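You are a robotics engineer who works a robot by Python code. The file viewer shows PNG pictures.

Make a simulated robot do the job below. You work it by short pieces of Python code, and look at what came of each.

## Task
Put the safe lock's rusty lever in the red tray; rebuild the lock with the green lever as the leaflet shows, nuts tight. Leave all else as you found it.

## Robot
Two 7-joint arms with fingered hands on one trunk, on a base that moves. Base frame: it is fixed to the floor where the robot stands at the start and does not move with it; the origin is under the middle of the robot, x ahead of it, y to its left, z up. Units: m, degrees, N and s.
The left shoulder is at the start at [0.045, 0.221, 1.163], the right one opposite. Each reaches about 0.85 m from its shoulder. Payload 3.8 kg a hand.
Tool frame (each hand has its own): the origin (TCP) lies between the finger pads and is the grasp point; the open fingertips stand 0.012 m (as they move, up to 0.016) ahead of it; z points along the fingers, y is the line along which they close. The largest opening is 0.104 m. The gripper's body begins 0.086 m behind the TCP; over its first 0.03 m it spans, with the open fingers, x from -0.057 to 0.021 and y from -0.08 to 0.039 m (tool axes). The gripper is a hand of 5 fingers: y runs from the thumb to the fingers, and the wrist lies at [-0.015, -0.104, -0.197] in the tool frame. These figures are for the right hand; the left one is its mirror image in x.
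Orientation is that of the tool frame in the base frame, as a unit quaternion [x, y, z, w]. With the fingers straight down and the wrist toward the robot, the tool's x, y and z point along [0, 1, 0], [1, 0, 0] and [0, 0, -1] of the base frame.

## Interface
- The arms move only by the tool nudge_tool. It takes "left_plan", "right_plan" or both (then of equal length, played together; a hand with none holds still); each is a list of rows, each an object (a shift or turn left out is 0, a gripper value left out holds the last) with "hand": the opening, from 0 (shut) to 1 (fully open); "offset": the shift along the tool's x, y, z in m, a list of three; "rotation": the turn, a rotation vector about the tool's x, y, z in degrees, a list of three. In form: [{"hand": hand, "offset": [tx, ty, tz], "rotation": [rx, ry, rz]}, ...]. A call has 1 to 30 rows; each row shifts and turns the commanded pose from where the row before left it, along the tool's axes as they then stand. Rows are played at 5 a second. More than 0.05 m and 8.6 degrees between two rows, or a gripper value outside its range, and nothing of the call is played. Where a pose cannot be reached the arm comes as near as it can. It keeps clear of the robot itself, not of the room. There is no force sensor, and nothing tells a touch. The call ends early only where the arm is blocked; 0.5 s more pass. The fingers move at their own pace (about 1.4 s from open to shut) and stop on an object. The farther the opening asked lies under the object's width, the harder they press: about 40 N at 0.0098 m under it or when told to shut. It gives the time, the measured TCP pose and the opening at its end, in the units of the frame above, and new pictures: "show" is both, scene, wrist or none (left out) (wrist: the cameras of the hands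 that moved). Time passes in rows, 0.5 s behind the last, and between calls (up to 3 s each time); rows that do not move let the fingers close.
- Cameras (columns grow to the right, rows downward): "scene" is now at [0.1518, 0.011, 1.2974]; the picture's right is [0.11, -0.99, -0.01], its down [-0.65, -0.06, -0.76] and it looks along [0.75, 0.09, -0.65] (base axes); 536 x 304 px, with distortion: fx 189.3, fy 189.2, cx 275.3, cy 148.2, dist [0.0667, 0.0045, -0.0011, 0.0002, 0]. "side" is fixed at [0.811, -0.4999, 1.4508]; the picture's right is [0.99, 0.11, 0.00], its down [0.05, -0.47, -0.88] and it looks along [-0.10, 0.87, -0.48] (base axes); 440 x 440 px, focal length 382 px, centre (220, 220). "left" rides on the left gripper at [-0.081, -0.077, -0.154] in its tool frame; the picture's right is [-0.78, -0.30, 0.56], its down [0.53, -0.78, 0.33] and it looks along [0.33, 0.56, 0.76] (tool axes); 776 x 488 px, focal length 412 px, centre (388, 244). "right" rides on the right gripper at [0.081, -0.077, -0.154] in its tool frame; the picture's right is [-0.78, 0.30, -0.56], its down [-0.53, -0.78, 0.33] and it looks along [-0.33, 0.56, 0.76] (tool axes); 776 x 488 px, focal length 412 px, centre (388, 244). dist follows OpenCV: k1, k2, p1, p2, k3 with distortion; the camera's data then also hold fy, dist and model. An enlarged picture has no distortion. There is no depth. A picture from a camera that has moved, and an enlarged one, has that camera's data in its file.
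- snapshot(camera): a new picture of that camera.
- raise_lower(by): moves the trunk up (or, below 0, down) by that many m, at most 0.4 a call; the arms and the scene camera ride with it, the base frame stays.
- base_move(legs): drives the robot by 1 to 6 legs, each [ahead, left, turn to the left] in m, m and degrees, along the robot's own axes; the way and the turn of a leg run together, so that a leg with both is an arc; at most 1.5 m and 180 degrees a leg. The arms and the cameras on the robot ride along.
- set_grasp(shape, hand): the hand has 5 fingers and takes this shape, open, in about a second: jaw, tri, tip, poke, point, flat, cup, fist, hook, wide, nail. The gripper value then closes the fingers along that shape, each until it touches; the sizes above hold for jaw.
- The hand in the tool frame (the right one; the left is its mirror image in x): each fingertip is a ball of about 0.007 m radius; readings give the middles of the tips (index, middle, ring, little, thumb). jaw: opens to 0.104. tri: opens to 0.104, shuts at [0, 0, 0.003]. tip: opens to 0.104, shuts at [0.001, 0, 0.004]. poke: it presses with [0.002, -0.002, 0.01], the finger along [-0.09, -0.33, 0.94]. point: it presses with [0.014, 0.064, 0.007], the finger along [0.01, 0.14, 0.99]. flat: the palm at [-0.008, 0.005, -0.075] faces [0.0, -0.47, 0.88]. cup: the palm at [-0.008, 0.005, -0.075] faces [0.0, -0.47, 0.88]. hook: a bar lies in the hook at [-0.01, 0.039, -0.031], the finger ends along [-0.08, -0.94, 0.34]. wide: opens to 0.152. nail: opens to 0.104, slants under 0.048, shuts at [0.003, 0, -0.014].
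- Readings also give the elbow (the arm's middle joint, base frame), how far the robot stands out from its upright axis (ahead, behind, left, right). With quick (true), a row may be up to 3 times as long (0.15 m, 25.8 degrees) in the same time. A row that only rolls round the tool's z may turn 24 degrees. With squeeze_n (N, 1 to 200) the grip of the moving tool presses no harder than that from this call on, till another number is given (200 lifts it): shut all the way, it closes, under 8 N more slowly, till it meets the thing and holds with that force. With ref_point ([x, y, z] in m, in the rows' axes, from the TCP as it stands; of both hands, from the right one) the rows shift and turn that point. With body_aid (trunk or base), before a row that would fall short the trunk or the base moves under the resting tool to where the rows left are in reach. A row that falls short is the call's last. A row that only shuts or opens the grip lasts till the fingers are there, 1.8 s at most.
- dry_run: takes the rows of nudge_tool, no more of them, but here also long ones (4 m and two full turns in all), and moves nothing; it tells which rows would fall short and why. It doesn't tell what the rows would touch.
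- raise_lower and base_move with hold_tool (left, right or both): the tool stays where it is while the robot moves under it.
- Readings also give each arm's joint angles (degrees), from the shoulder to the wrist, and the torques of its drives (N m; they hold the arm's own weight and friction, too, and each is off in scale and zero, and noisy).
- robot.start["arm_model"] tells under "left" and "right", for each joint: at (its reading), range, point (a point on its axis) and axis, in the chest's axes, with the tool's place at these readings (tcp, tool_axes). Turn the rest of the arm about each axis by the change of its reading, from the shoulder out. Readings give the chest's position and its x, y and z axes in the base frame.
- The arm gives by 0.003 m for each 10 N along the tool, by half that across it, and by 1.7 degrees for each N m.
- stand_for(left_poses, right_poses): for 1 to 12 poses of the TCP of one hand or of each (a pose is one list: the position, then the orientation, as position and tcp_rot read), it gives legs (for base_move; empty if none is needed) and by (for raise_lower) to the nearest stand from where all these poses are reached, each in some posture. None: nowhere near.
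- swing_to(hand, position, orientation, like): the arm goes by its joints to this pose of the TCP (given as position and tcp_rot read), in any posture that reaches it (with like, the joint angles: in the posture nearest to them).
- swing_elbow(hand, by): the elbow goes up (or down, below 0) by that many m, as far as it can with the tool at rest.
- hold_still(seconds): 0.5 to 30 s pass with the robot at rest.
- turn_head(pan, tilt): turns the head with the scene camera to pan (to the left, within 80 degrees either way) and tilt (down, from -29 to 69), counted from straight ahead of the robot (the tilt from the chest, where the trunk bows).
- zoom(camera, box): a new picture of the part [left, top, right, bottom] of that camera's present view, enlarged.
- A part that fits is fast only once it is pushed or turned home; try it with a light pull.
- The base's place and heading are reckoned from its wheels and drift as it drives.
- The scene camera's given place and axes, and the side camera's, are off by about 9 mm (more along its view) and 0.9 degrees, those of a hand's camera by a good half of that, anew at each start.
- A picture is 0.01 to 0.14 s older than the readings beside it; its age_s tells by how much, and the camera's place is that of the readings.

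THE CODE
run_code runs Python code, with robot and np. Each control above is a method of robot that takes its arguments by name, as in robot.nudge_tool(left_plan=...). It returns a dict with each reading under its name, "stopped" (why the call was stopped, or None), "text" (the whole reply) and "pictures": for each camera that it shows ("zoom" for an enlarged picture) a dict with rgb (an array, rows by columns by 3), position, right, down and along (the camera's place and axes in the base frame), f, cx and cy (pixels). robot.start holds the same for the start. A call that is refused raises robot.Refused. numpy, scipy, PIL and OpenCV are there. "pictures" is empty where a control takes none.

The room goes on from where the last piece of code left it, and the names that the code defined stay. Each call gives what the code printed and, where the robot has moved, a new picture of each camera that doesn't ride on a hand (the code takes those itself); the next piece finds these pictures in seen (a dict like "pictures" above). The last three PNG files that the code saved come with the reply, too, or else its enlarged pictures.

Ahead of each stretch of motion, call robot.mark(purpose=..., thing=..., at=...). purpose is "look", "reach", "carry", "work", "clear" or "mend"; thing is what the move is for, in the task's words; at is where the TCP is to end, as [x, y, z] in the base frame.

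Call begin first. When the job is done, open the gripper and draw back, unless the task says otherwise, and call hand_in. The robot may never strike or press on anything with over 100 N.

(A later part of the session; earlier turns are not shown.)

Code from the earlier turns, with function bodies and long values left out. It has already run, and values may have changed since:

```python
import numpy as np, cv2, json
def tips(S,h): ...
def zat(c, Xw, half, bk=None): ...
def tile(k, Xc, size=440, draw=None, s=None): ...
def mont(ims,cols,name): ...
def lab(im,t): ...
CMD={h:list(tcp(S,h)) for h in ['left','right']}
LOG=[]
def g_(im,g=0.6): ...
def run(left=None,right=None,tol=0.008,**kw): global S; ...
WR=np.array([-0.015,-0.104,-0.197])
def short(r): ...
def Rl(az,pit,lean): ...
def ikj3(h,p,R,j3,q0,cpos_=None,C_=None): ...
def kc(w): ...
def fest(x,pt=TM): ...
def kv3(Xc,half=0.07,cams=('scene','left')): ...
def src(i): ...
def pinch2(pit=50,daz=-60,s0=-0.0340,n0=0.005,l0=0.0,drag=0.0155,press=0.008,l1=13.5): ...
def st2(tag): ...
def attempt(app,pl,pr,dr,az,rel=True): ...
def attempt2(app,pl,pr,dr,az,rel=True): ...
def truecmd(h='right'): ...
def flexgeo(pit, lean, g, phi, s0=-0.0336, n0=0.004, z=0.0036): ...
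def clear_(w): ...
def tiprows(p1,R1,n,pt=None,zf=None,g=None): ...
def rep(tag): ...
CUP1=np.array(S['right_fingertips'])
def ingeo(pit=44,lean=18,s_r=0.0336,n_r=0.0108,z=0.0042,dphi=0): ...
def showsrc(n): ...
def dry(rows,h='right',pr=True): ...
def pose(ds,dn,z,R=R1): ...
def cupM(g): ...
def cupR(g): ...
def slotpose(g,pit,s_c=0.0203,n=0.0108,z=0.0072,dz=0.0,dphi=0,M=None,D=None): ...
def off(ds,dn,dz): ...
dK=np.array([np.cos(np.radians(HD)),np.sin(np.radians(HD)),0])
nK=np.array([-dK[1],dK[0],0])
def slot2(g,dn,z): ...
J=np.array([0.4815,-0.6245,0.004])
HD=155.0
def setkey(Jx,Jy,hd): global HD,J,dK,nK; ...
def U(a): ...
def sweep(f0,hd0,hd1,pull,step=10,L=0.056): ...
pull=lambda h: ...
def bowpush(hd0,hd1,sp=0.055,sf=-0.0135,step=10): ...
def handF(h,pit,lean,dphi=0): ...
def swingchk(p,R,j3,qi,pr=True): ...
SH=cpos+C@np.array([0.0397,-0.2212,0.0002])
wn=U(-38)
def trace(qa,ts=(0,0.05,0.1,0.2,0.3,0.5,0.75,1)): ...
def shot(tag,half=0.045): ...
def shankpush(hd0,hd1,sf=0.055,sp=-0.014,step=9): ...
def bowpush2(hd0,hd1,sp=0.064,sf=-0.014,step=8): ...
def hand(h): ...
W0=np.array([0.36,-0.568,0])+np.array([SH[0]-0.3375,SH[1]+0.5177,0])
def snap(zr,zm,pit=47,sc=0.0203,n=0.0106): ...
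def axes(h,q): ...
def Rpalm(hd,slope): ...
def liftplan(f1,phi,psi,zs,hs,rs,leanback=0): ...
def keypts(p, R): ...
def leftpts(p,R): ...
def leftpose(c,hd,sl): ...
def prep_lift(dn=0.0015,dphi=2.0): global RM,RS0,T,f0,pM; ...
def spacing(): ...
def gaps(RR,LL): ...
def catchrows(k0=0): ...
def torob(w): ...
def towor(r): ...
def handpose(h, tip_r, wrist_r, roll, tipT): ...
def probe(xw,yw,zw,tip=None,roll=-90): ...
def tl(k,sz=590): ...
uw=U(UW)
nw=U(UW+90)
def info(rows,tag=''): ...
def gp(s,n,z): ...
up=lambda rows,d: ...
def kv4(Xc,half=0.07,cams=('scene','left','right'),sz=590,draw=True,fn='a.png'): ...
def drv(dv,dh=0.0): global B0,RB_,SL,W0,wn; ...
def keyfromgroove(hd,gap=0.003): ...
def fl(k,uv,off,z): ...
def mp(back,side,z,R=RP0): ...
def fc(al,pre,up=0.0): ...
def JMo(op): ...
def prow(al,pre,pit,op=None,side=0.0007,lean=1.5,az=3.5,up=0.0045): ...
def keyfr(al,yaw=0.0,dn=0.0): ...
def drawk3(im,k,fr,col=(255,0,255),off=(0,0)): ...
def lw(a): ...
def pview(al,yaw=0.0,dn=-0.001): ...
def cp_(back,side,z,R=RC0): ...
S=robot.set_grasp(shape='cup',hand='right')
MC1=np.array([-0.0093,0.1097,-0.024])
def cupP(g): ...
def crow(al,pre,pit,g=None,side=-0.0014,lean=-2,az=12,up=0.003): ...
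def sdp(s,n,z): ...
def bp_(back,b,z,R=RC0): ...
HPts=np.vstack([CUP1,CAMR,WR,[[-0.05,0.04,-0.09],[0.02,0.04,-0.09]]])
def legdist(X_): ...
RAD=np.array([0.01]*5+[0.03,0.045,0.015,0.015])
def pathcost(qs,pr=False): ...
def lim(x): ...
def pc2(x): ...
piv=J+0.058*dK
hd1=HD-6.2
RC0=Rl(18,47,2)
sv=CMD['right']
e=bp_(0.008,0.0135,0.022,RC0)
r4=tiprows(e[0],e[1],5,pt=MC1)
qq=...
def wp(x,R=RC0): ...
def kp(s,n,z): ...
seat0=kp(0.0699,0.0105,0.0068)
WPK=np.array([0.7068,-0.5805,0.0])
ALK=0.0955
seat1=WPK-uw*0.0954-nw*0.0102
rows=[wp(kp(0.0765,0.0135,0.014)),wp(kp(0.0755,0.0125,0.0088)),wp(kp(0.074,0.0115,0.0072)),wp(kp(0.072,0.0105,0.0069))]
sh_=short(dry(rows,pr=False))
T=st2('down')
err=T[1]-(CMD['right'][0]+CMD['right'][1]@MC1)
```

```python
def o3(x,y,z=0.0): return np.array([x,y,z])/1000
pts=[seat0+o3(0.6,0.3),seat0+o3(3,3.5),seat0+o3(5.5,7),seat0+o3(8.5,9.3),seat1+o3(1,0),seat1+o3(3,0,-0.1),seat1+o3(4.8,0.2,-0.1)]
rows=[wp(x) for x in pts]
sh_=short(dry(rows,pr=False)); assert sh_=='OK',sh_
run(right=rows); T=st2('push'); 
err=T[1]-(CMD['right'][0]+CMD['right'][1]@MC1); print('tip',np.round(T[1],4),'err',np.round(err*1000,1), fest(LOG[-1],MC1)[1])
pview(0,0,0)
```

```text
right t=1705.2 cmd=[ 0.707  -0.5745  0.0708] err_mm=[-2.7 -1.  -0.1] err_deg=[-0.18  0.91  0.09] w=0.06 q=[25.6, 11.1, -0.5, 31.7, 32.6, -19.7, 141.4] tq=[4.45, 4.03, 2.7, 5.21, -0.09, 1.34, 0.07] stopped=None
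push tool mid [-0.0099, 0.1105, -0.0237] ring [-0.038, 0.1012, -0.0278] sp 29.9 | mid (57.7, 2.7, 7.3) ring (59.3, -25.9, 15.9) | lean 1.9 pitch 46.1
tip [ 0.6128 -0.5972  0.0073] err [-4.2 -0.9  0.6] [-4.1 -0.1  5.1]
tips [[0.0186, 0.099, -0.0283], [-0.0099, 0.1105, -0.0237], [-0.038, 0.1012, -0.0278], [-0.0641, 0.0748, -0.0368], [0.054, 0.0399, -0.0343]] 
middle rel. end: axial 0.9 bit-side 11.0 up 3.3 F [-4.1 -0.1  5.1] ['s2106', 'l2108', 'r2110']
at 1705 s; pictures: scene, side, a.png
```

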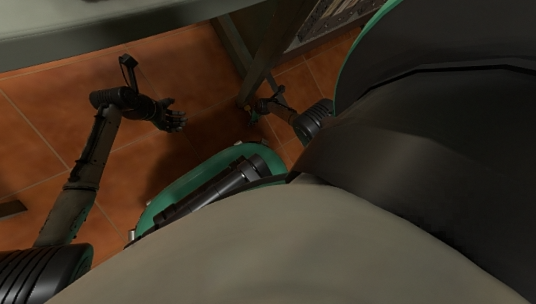

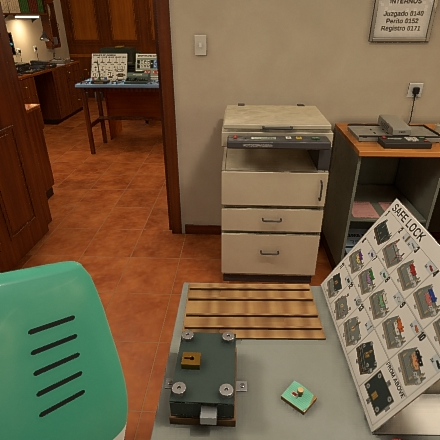

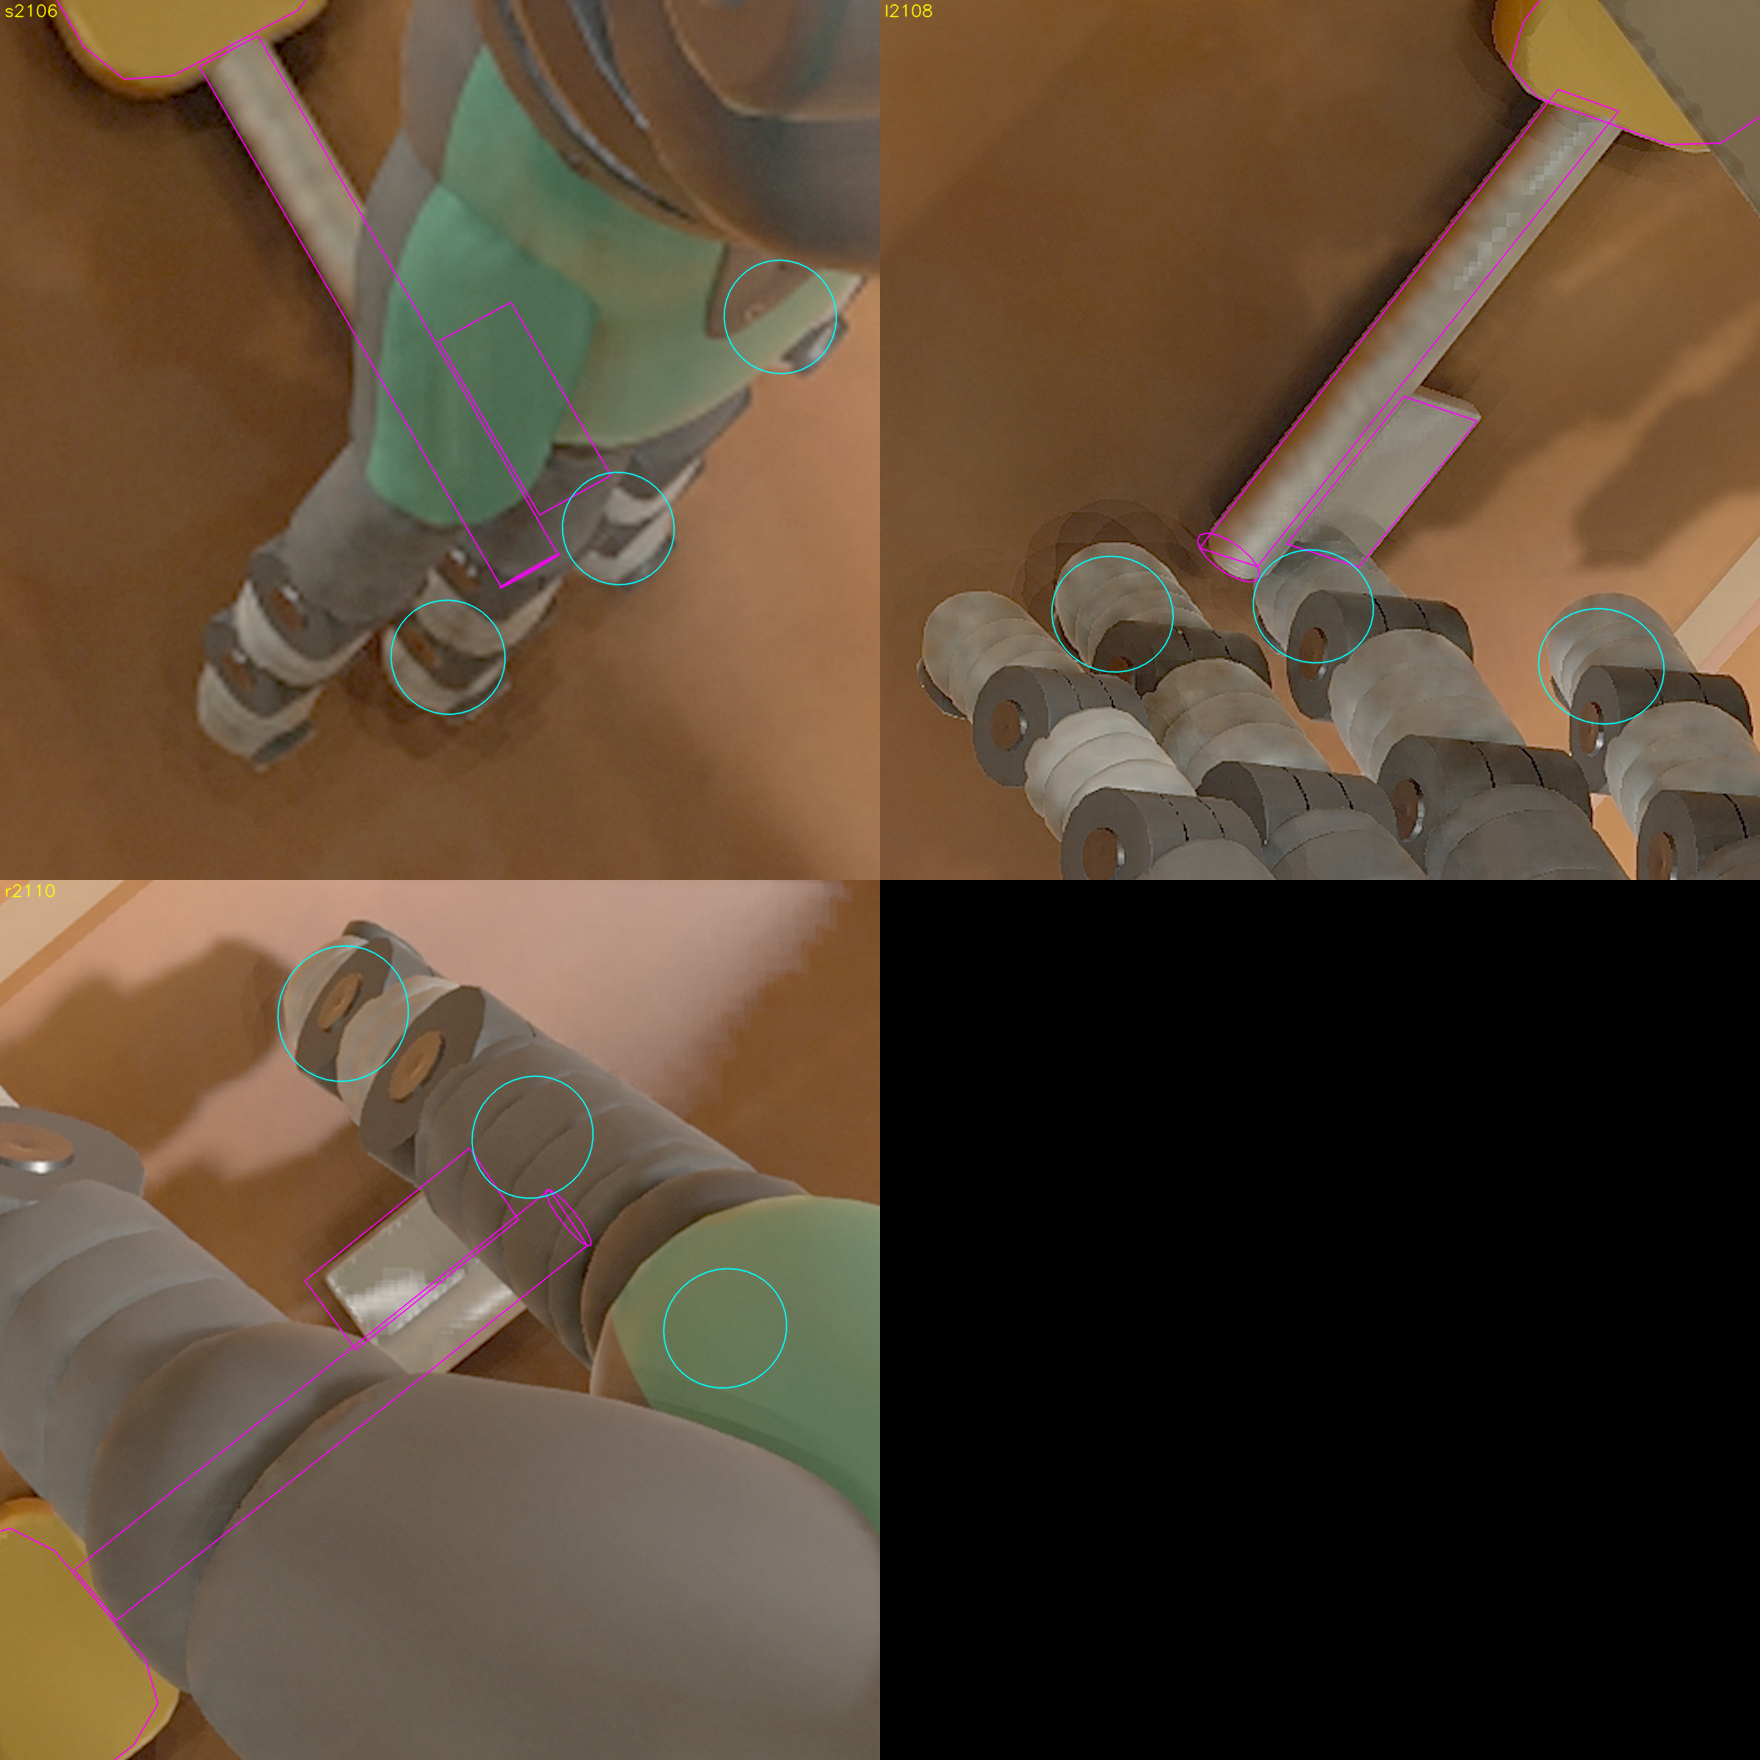

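```python
f0=CMD['right'][0]+CMD['right'][1]@MC1; v=f0-fc(0,0,0); print('cmd rel',v@uw,v@nw,v[2])
def path1(az1,ln1):
    sch=[(0.0,51,4.8),(1.5,55,4.8),(4,58,4.8),(8,61,4.6),(13,64,4.4),(19,67,4.2),(25,70,4.0),(31,73,4.0),(36,76,4.2),(40,78,4.8),(43,79,6),(45,80,8)]
    out=[]
    for i,(al,pit,pre) in enumerate(sch):
        t=(pit-47)/33; out.append(crow(al,pre/1000,pit,None,side=-0.0101,lean=2+(ln1-2)*t,az=18+(az1-18)*t,up=0.0028))
    return out
for az1,ln1 in ((18,2),(18,-2),(22,-2)):
    rows=path1(az1,ln1); qq=np.array(S['right_joint angles'],float); print(az1,ln1,short(dry(rows,pr=False)))
    for r in rows[::2]+rows[-1:]:
        qq,_=ikj3('right',r[0],r[1],0,qq); w=r[0]+r[1]@WR
        print(qq.round(),round(float(np.linalg.norm(w-SH)),4),'wheel',int((w[:2]-W0[:2])@wn[:2]*1000),'w',np.round(w,3),'leg',round(float((legdist(HPts@r[1].T+r[0])-RAD).min()),3))
```

```text
cmd rel 0.004903256740331874 -0.01029340603008284 0.0026999999999999975
18 2 OK
[ 22.  11.   0.  35.  45. -16. 130.] 0.6099 wheel 104 w [ 0.612 -0.582  0.281] leg 0.049
[ 16.  12.   0.  41.  72. -13. 105.] 0.6021 wheel 86 w [ 0.58  -0.592  0.286] leg 0.065
[  9.  14.   0.  48.  99. -12.  81.] 0.5919 wheel 71 w [ 0.555 -0.601  0.295] leg 0.07
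[  4.  15.   0.  53. 125. -14.  58.] 0.5823 wheel 60 w [ 0.534 -0.609  0.304] leg 0.072
[  2.  16.   0.  54. 145. -19.  39.] 0.5797 wheel 52 w [ 0.518 -0.617  0.308] leg 0.065
[  1.  16.   0.  54. 151. -22.  34.] 0.58 wheel 51 w [ 0.514 -0.621  0.308] leg 0.056
[  2.  16.   0.  53. 152. -23.  32.] 0.5819 wheel 52 w [ 0.514 -0.622  0.307] leg 0.053
18 -2 OK
[ 22.  12.   0.  34.  46. -16. 129.] 0.6103 wheel 106 w [ 0.613 -0.584  0.282] leg 0.049
[ 16.  13.   0.  40.  76. -14. 103.] 0.6033 wheel 91 w [ 0.582 -0.598  0.286] leg 0.066
[ 10.  15.   0.  46. 100. -15.  81.] 0.5937 wheel 79 w [ 0.558 -0.61   0.295] leg 0.071
[  5.  16.   0.  51. 121. -17.  63.] 0.5849 wheel 71 w [ 0.538 -0.621  0.305] leg 0.073
[  3.  17.   0.  52. 139. -22.  48.] 0.5831 wheel 65 w [ 0.523 -0.632  0.308] leg 0.065
[  3.  18.   0.  52. 145. -25.  43.] 0.5838 wheel 65 w [ 0.519 -0.637  0.309] leg 0.056
[  3.  18.   0.  51. 146. -26.  42.] 0.5858 wheel 66 w [ 0.519 -0.638  0.307] leg 0.053
22 -2 OK
[ 22.  12.   0.  34.  47. -16. 128.] 0.6102 wheel 106 w [ 0.613 -0.584  0.282] leg 0.049
[ 16.  13.   0.  40.  76. -15. 101.] 0.6034 wheel 91 w [ 0.583 -0.599  0.286] leg 0.064
[ 10.  15.   0.  46. 100. -16.  80.] 0.5943 wheel 81 w [ 0.559 -0.612  0.295] leg 0.069
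[  6.  17.   0.  51. 119. -19.  63.] 0.5861 wheel 74 w [ 0.54  -0.625  0.305] leg 0.071
[  4.  18.   0.  51. 135. -24.  49.] 0.585 wheel 71 w [ 0.525 -0.639  0.308] leg 0.064
[  3.  18.   0.  51. 140. -28.  45.] 0.5862 wheel 72 w [ 0.522 -0.645  0.309] leg 0.056
[  4.  19.   0.  50. 142. -29.  43.] 0.5883 wheel 74 w [ 0.522 -0.647  0.307] leg 0.053
at 1705 s; pictures: scene, side
```

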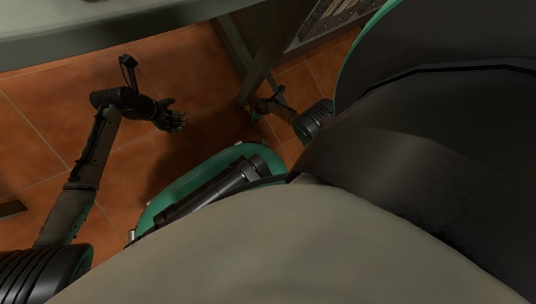

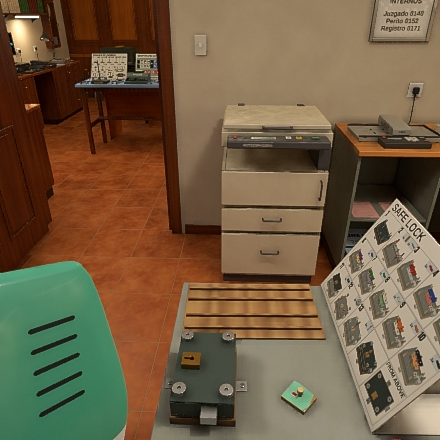

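```python
sch=np.array([(0,47,4.9,2,18),(0.0,50,4.9,1,18.5),(1.5,54,4.9,-1,19),(4,57.5,4.8,-2.5,20),(8,61,4.6,-4,21),(13,64,4.4,-5,22),(19,67,4.2,-5,22),(25,70,4.0,-5,22),(31,73,4.0,-4.5,22),(36,76,4.2,-4,22),(40,78,4.8,-3.5,22),(43,79,6,-3,22),(45,80,8,-3,22)])
ts=np.linspace(0,len(sch)-1,19)[1:]
rows=[]
for t in ts:
    al,pit,pre,ln,az=[np.interp(t,np.arange(len(sch)),sch[:,j]) for j in range(5)]
    rows.append(crow(al,pre/1000,pit,None,side=-0.0101,lean=ln,az=az,up=0.0028))
qq=np.array(S['right_joint angles'],float)
for r in rows[::3]+rows[-1:]:
    qq,_=ikj3('right',r[0],r[1],0,qq); print(qq.round(),round(float(np.linalg.norm(r[0]+r[1]@WR-SH)),4),np.round((CUP1@r[1].T+r[0])[:4,2],4))
sh_=short(dry(rows,pr=False)); assert sh_=='OK',sh_
robot.mark(purpose='mend',thing='key',at=[float(a) for a in rows[-1][0]])
run(right=rows); T=st2('piv')
err=T[1]-(CMD['right'][0]+CMD['right'][1]@MC1); print('tip',np.round(T[1],4),'err',np.round(err*1000,1))
pview(52,0,0)
```

```text
[ 24.  11.   0.  33.  41. -18. 133.] 0.6119 [0.0171 0.0061 0.0146 0.041 ]
[ 19.  14.   0.  37.  75. -19. 102.] 0.6075 [0.0209 0.0111 0.0215 0.0502]
[ 14.  17.   0.  41.  99. -23.  81.] 0.6024 [0.0326 0.0239 0.0356 0.0658]
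[  9.  18.   0.  47. 114. -25.  70.] 0.5935 [0.0499 0.0413 0.0532 0.0835]
[  5.  19.   0.  49. 130. -27.  56.] 0.5886 [0.0656 0.0564 0.0678 0.0974]
[  4.  19.   0.  50. 138. -29.  48.] 0.5878 [0.0741 0.0645 0.0752 0.1041]
[  4.  19.   0.  49. 141. -30.  45.] 0.5895 [0.0756 0.066  0.0766 0.1052]
right t=1709.2 cmd=[ 0.6899 -0.5921  0.1699] err_mm=[ 0.7  0.6 -0.4] err_deg=[0.18 0.04 0.14] w=0.06 q=[6.4, 8.5, 21.7, 49.0, 109.6, -38.0, 55.2] tq=[-1.31, 4.54, 2.72, 3.7, 0.23, -0.47, 0.15] stopped=None
piv tool mid [-0.0093, 0.1101, -0.0236] ring [-0.038, 0.1012, -0.0278] sp 30.3 | mid (24.6, 3.6, 65.8) ring (34.0, -23.1, 76.9) | lean -3.2 pitch 80.0
tip [ 0.6457 -0.5935  0.0658] err [ 0.9  0.9 -0.9]
tips [[0.0186, 0.099, -0.0283], [-0.0093, 0.1101, -0.0236], [-0.038, 0.1012, -0.0278], [-0.0641, 0.0748, -0.0368], [0.054, 0.0399, -0.0343]] 
middle rel. end: axial -8.0 bit-side 9.2 up -7.2 F [-0.2 -0.4  1. ] ['s2112', 'l2114', 'r2116']
at 1709 s; pictures: scene, side, a.png
```

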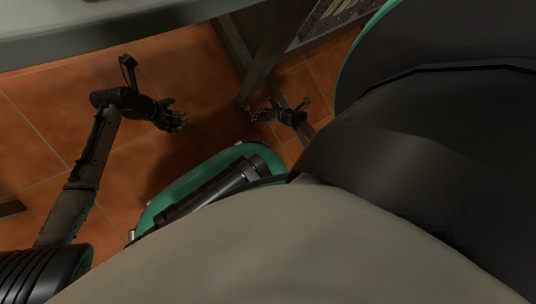

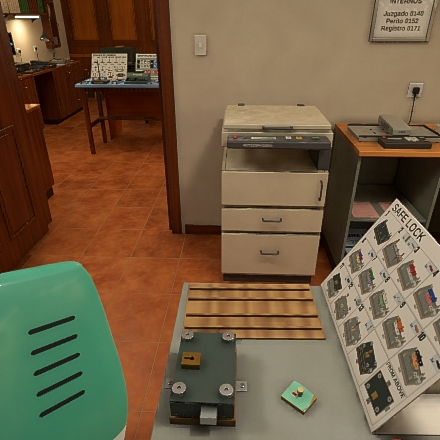

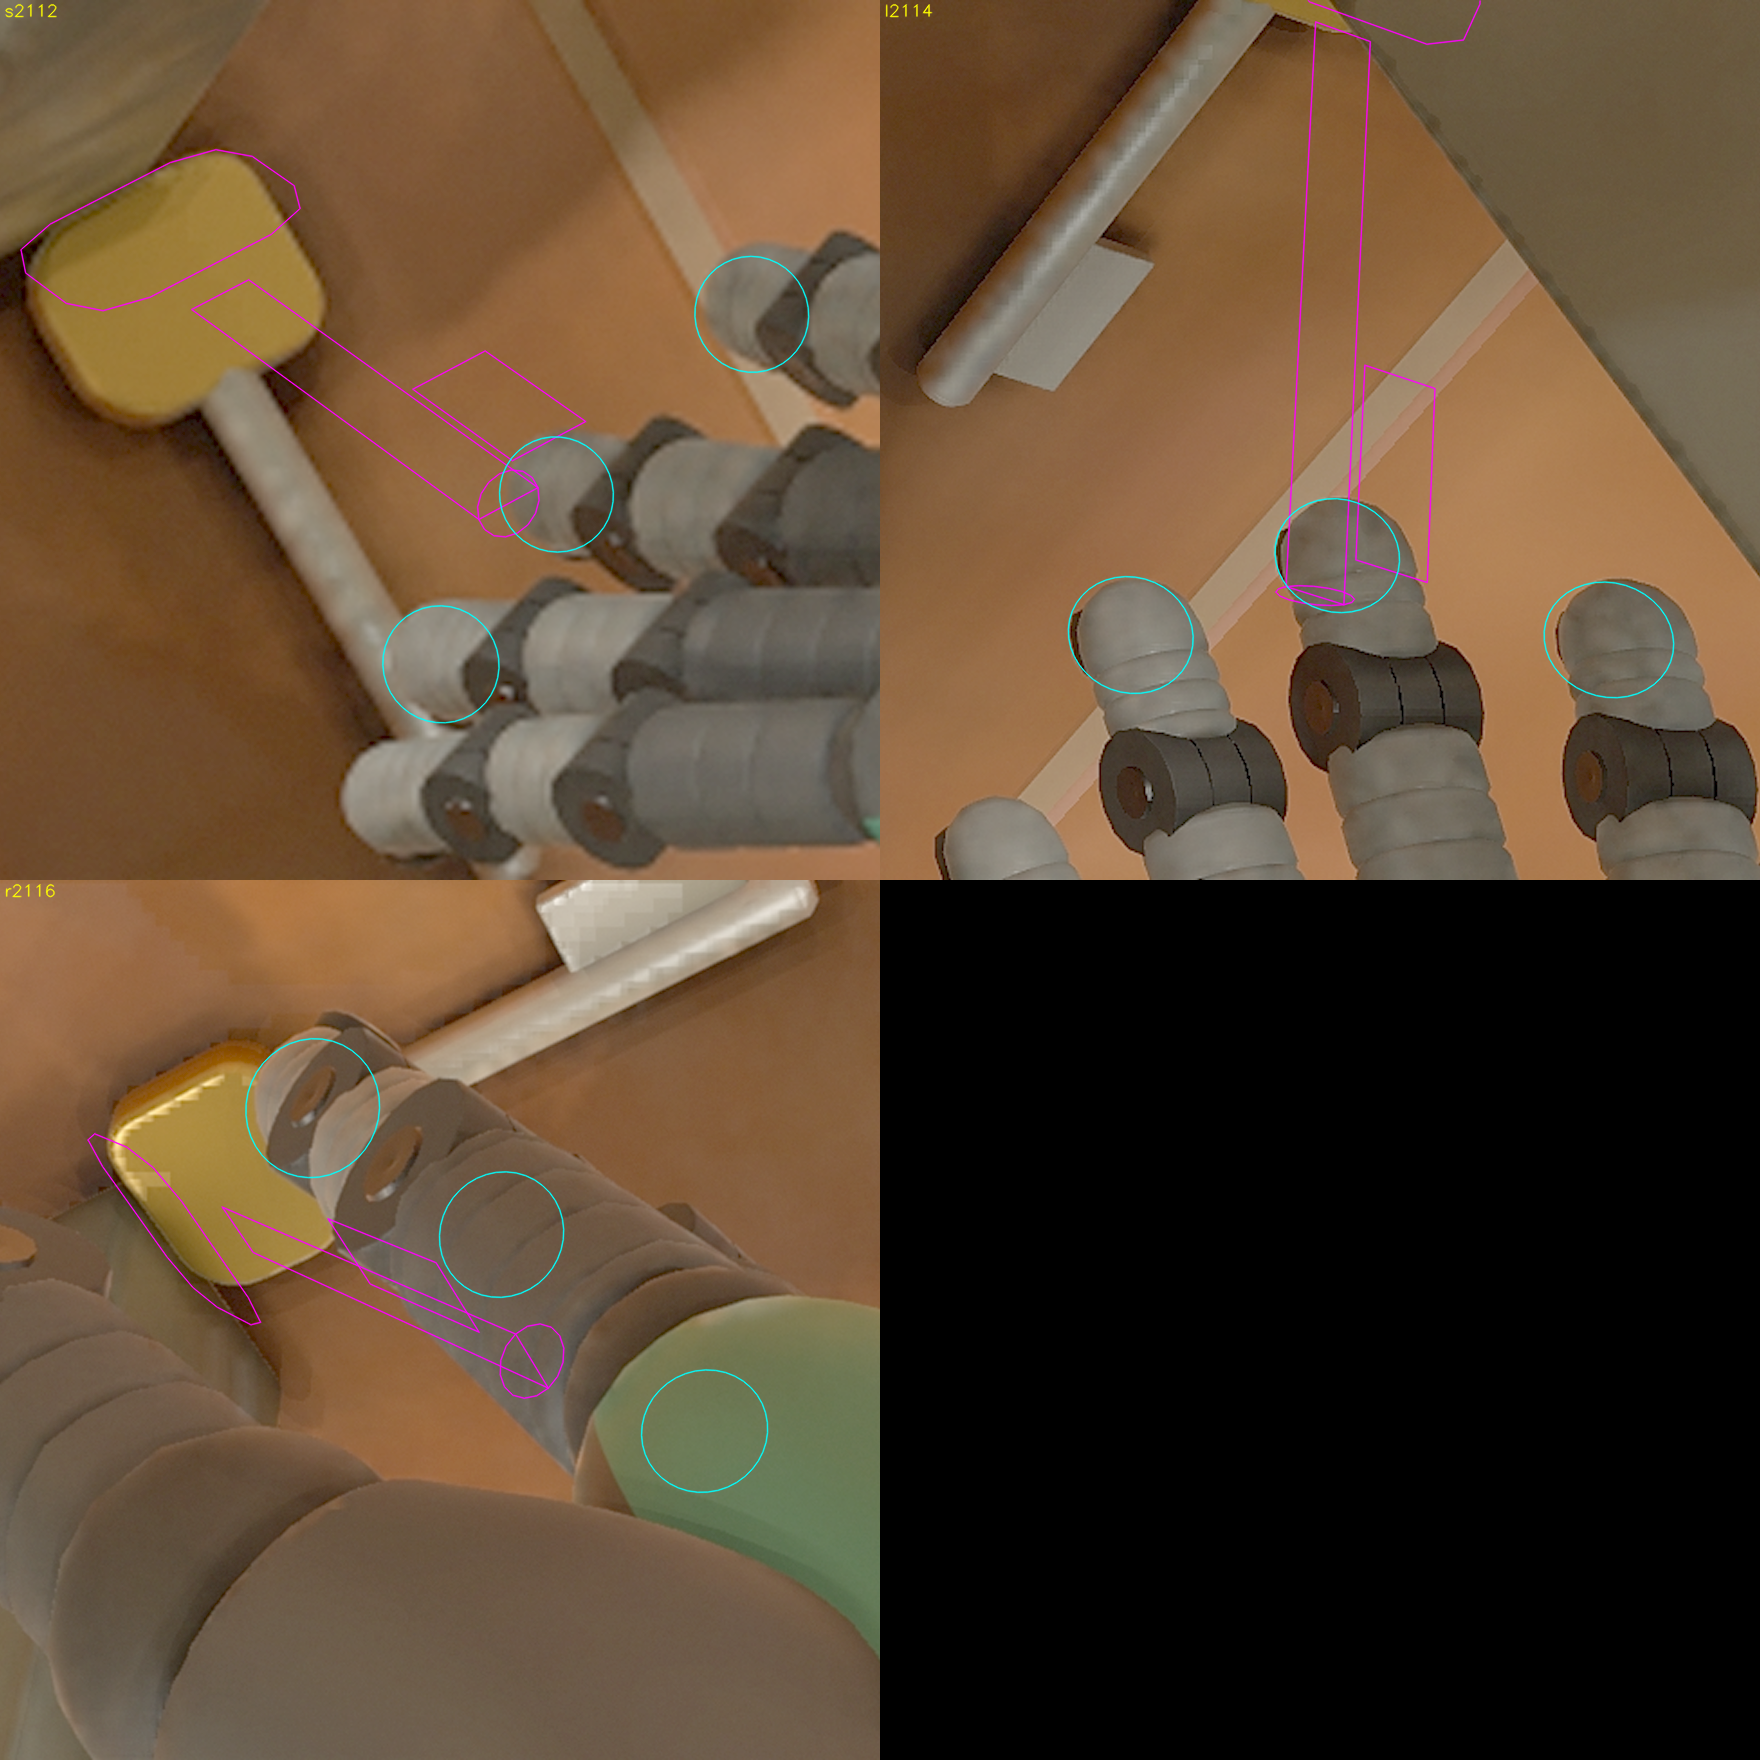

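```python
fr=keyfr(0,0,0); J_,a,b,m=fr; ims=[]; ks=[]
for c in ('scene','left'):
    kk=zat(c,J_+0.05*a,0.05); im=np.ascontiguousarray(g_(tile(kk,None,880),0.5)); lab(im,kk); drawk3(im,kk,fr); ims.append(im); ks.append(kk)
for kk in ('s2106','l2108'):
    im=np.ascontiguousarray(g_(tile(kk,None,880),0.5)); lab(im,kk); drawk3(im,kk,fr); ims.append(im)
mont(ims,2,'a.png'); print(ks)
```

```text
['s2118', 'l2120']
at 1709 s; pictures: a.png
```

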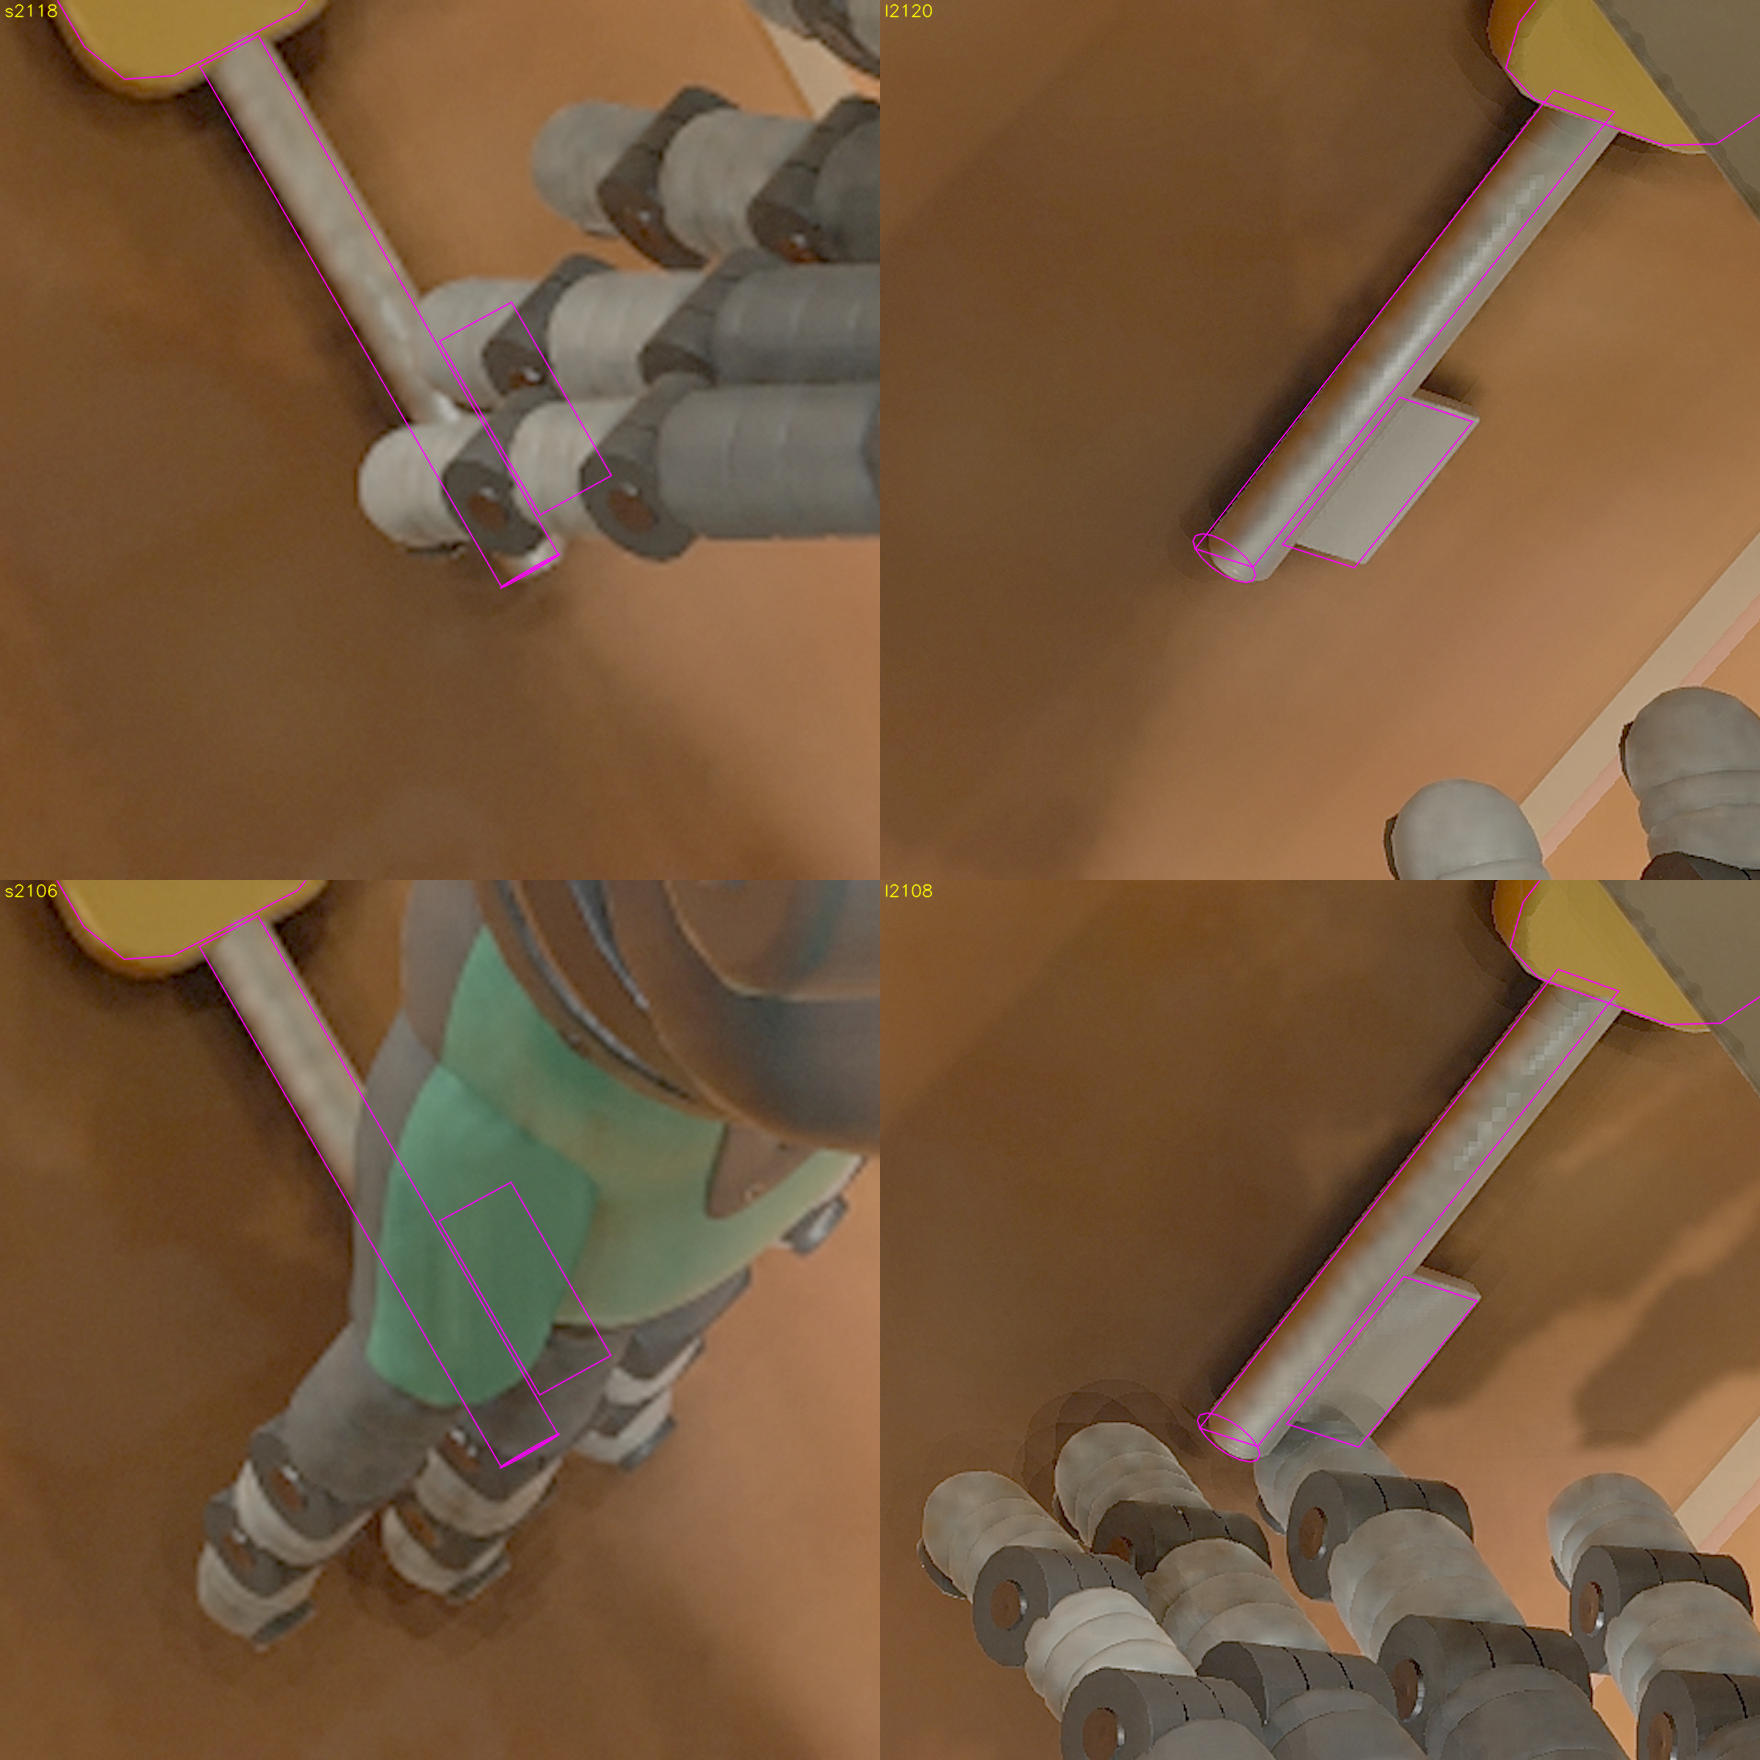

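```python
RC0=Rl(22,50,-2)
def gp(pre,side,z,R=None):
    R=RC0 if R is None else R; x=WPK-uw*(ALK-pre/1000)+nw*side/1000; x[2]=z/1000; return (x-R@MC1,R,None)
e=gp(-7,-12,17); r1=tiprows(e[0],e[1],8,pt=MC1)
r2=[gp(-5.5,-11.8,10.5),gp(-4.5,-11.5,7.5),gp(-3.8,-11.2,6.0),gp(-3,-11,5.3)]
rows=r1+r2; qq=np.array(S['right_joint angles'],float)
for r in rows[::2]+rows[-1:]:
    qq,_=ikj3('right',r[0],r[1],18,qq); print(qq.round(),round(float(np.linalg.norm(r[0]+r[1]@WR-SH)),4),np.round((CUP1@r[1].T+r[0])[:4,2],4))
sh_=short(dry(rows,pr=False)); assert sh_=='OK',sh_
robot.mark(purpose='mend',thing='key',at=[float(a) for a in gp(7,-10.3,5.3)[0]])
run(right=rows); T=st2('down')
def rel():
    T=tips(S,'right'); v=T[1]-WPK; err=T[1]-(CMD['right'][0]+CMD['right'][1]@MC1)
    print('tip: back %.1f side %.1f z %.1f'%(-v@uw*1000,v@nw*1000,v[2]*1000),'err(u,n,z)',np.round([err@uw*1000,err@nw*1000,err[2]*1000],1),'F',fest(LOG[-1],MC1)[1])
rel()
```

```text
[  6.  10.  18.  50. 108. -34.  59.] 0.5872 [0.0708 0.061  0.0717 0.1006]
[  8.   9.  18.  52.  89. -29.  76.] 0.5845 [0.0582 0.0483 0.0591 0.0884]
[ 12.   7.  18.  50.  66. -28.  95.] 0.5882 [0.0438 0.0339 0.0446 0.0737]
[ 17.   7.  18.  44.  48. -28. 109.] 0.5977 [0.0308 0.0212 0.0316 0.06  ]
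[ 23.   7.  18.  35.  44. -26. 110.] 0.6094 [0.0192 0.0098 0.02   0.0481]
[ 25.   8.  18.  31.  47. -24. 107.] 0.6139 [0.0147 0.0053 0.0155 0.0436]
[ 25.   8.  18.  30.  47. -24. 106.] 0.6147 [0.014  0.0046 0.0148 0.0429]
right t=1711.9 cmd=[ 0.696  -0.575   0.0735] err_mm=[-0.3 -2.   1. ] err_deg=[ 0.09  0.15 -0.06] w=0.06 q=[24.2, 16.1, -10.0, 31.3, 63.8, -18.7, 119.0] tq=[1.15, 4.92, 2.33, 1.05, -0.13, 0.09, 0.15] stopped=None
down tool mid [-0.01, 0.1097, -0.025] ring [-0.038, 0.1012, -0.0278] sp 29.4 | mid (63.0, 3.7, 7.1) ring (66.4, -24.0, 16.5) | lean -2.1 pitch 49.9
tip: back 100.0 side -12.3 z 7.1 err(u,n,z) [-1.5 -1.3  1.8] F [0.7 0.3 5.2]
at 1712 s; pictures: scene, side
```

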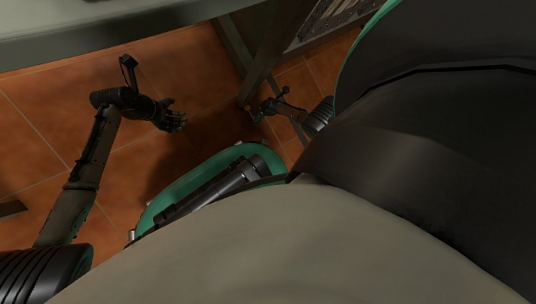

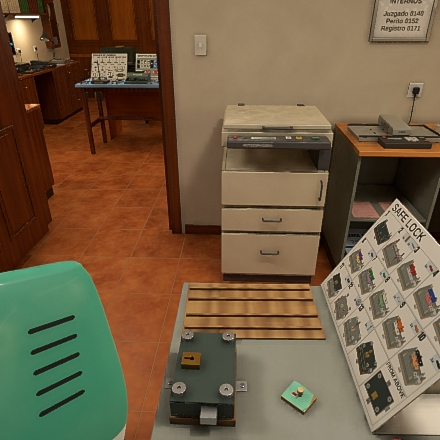

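```python
rows=[gp(-1,-9.8,5.6),gp(1.5,-9.2,5.6),gp(4,-9.2,5.5),gp(6.5,-9.3,5.4),gp(8.5,-9.4,5.4)]
sh_=short(dry(rows,pr=False)); assert sh_=='OK',sh_
run(right=rows); st2('pre'); rel()
def cr(al,pre,pit,ln,az=22,side=-9.6,up=2.8): return crow(al,pre/1000,pit,None,side=side/1000,lean=ln,az=az,up=up/1000)
rows=[cr(0,8.5,51.5,-2.5,up=2.0),cr(0,8.5,53.5,-3,up=2.8),cr(1,8.5,55.5,-3.5),cr(2.5,8.3,57,-4),cr(5,8,58.5,-4.5),cr(7.5,7.5,60,-5),cr(10,7,61,-5)]
sh_=short(dry(rows,pr=False)); assert sh_=='OK',sh_
run(right=rows); st2('lift'); rel()
pview(10.5,0,0)
```

```text
right t=1713.5 cmd=[ 0.7073 -0.5727  0.0736] err_mm=[-3.7 -1.8 -1. ] err_deg=[-0.08  1.2  -0.11] w=0.06 q=[27.0, 15.7, -10.5, 28.4, 62.1, -19.5, 120.6] tq=[4.47, 4.67, 2.47, 4.78, 0.08, 1.41, -0.04] stopped=None
pre tool mid [-0.0096, 0.1116, -0.026] ring [-0.038, 0.1012, -0.0278] sp 30.3 | mid (57.9, 3.1, 6.1) ring (59.3, -25.4, 16.3) | lean -2.4 pitch 48.9
tip: back 95.0 side -11.4 z 6.1 err(u,n,z) [-8.  -2.   0.7] F [-5.2  0.1 11.7]
right t=1715.3 cmd=[ 0.6952 -0.583   0.1052] err_mm=[-0.2 -1.1 -0.7] err_deg=[ 0.01 -0.13  0.03] w=0.0591 q=[15.8, 15.2, 3.2, 39.5, 89.1, -24.2, 86.7] tq=[0.16, 5.31, 3.15, 2.79, 0.16, -0.19, 0.1] stopped=None
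lift tool mid [-0.0085, 0.1088, -0.0237] ring [-0.038, 0.1012, -0.0278] sp 30.7 | mid (49.4, 3.7, 21.7) ring (56.3, -24.1, 32.9) | lean -5.0 pitch 61.1
tip: back 86.5 side -11.3 z 21.7 err(u,n,z) [ 0.9 -1.7 -0.3] F [ 0.3 -0.3 -0.5]
tips [[0.0186, 0.099, -0.0283], [-0.0085, 0.1088, -0.0237], [-0.038, 0.1012, -0.0278], [-0.0641, 0.0762, -0.0382], [0.054, 0.0399, -0.0343]] 
middle rel. end: axial -6.4 bit-side 11.3 up 1.9 F [ 0.3 -0.3 -0.5] ['s2122', 'l2124', 'r2126']
at 1715 s; pictures: scene, side, a.png
```

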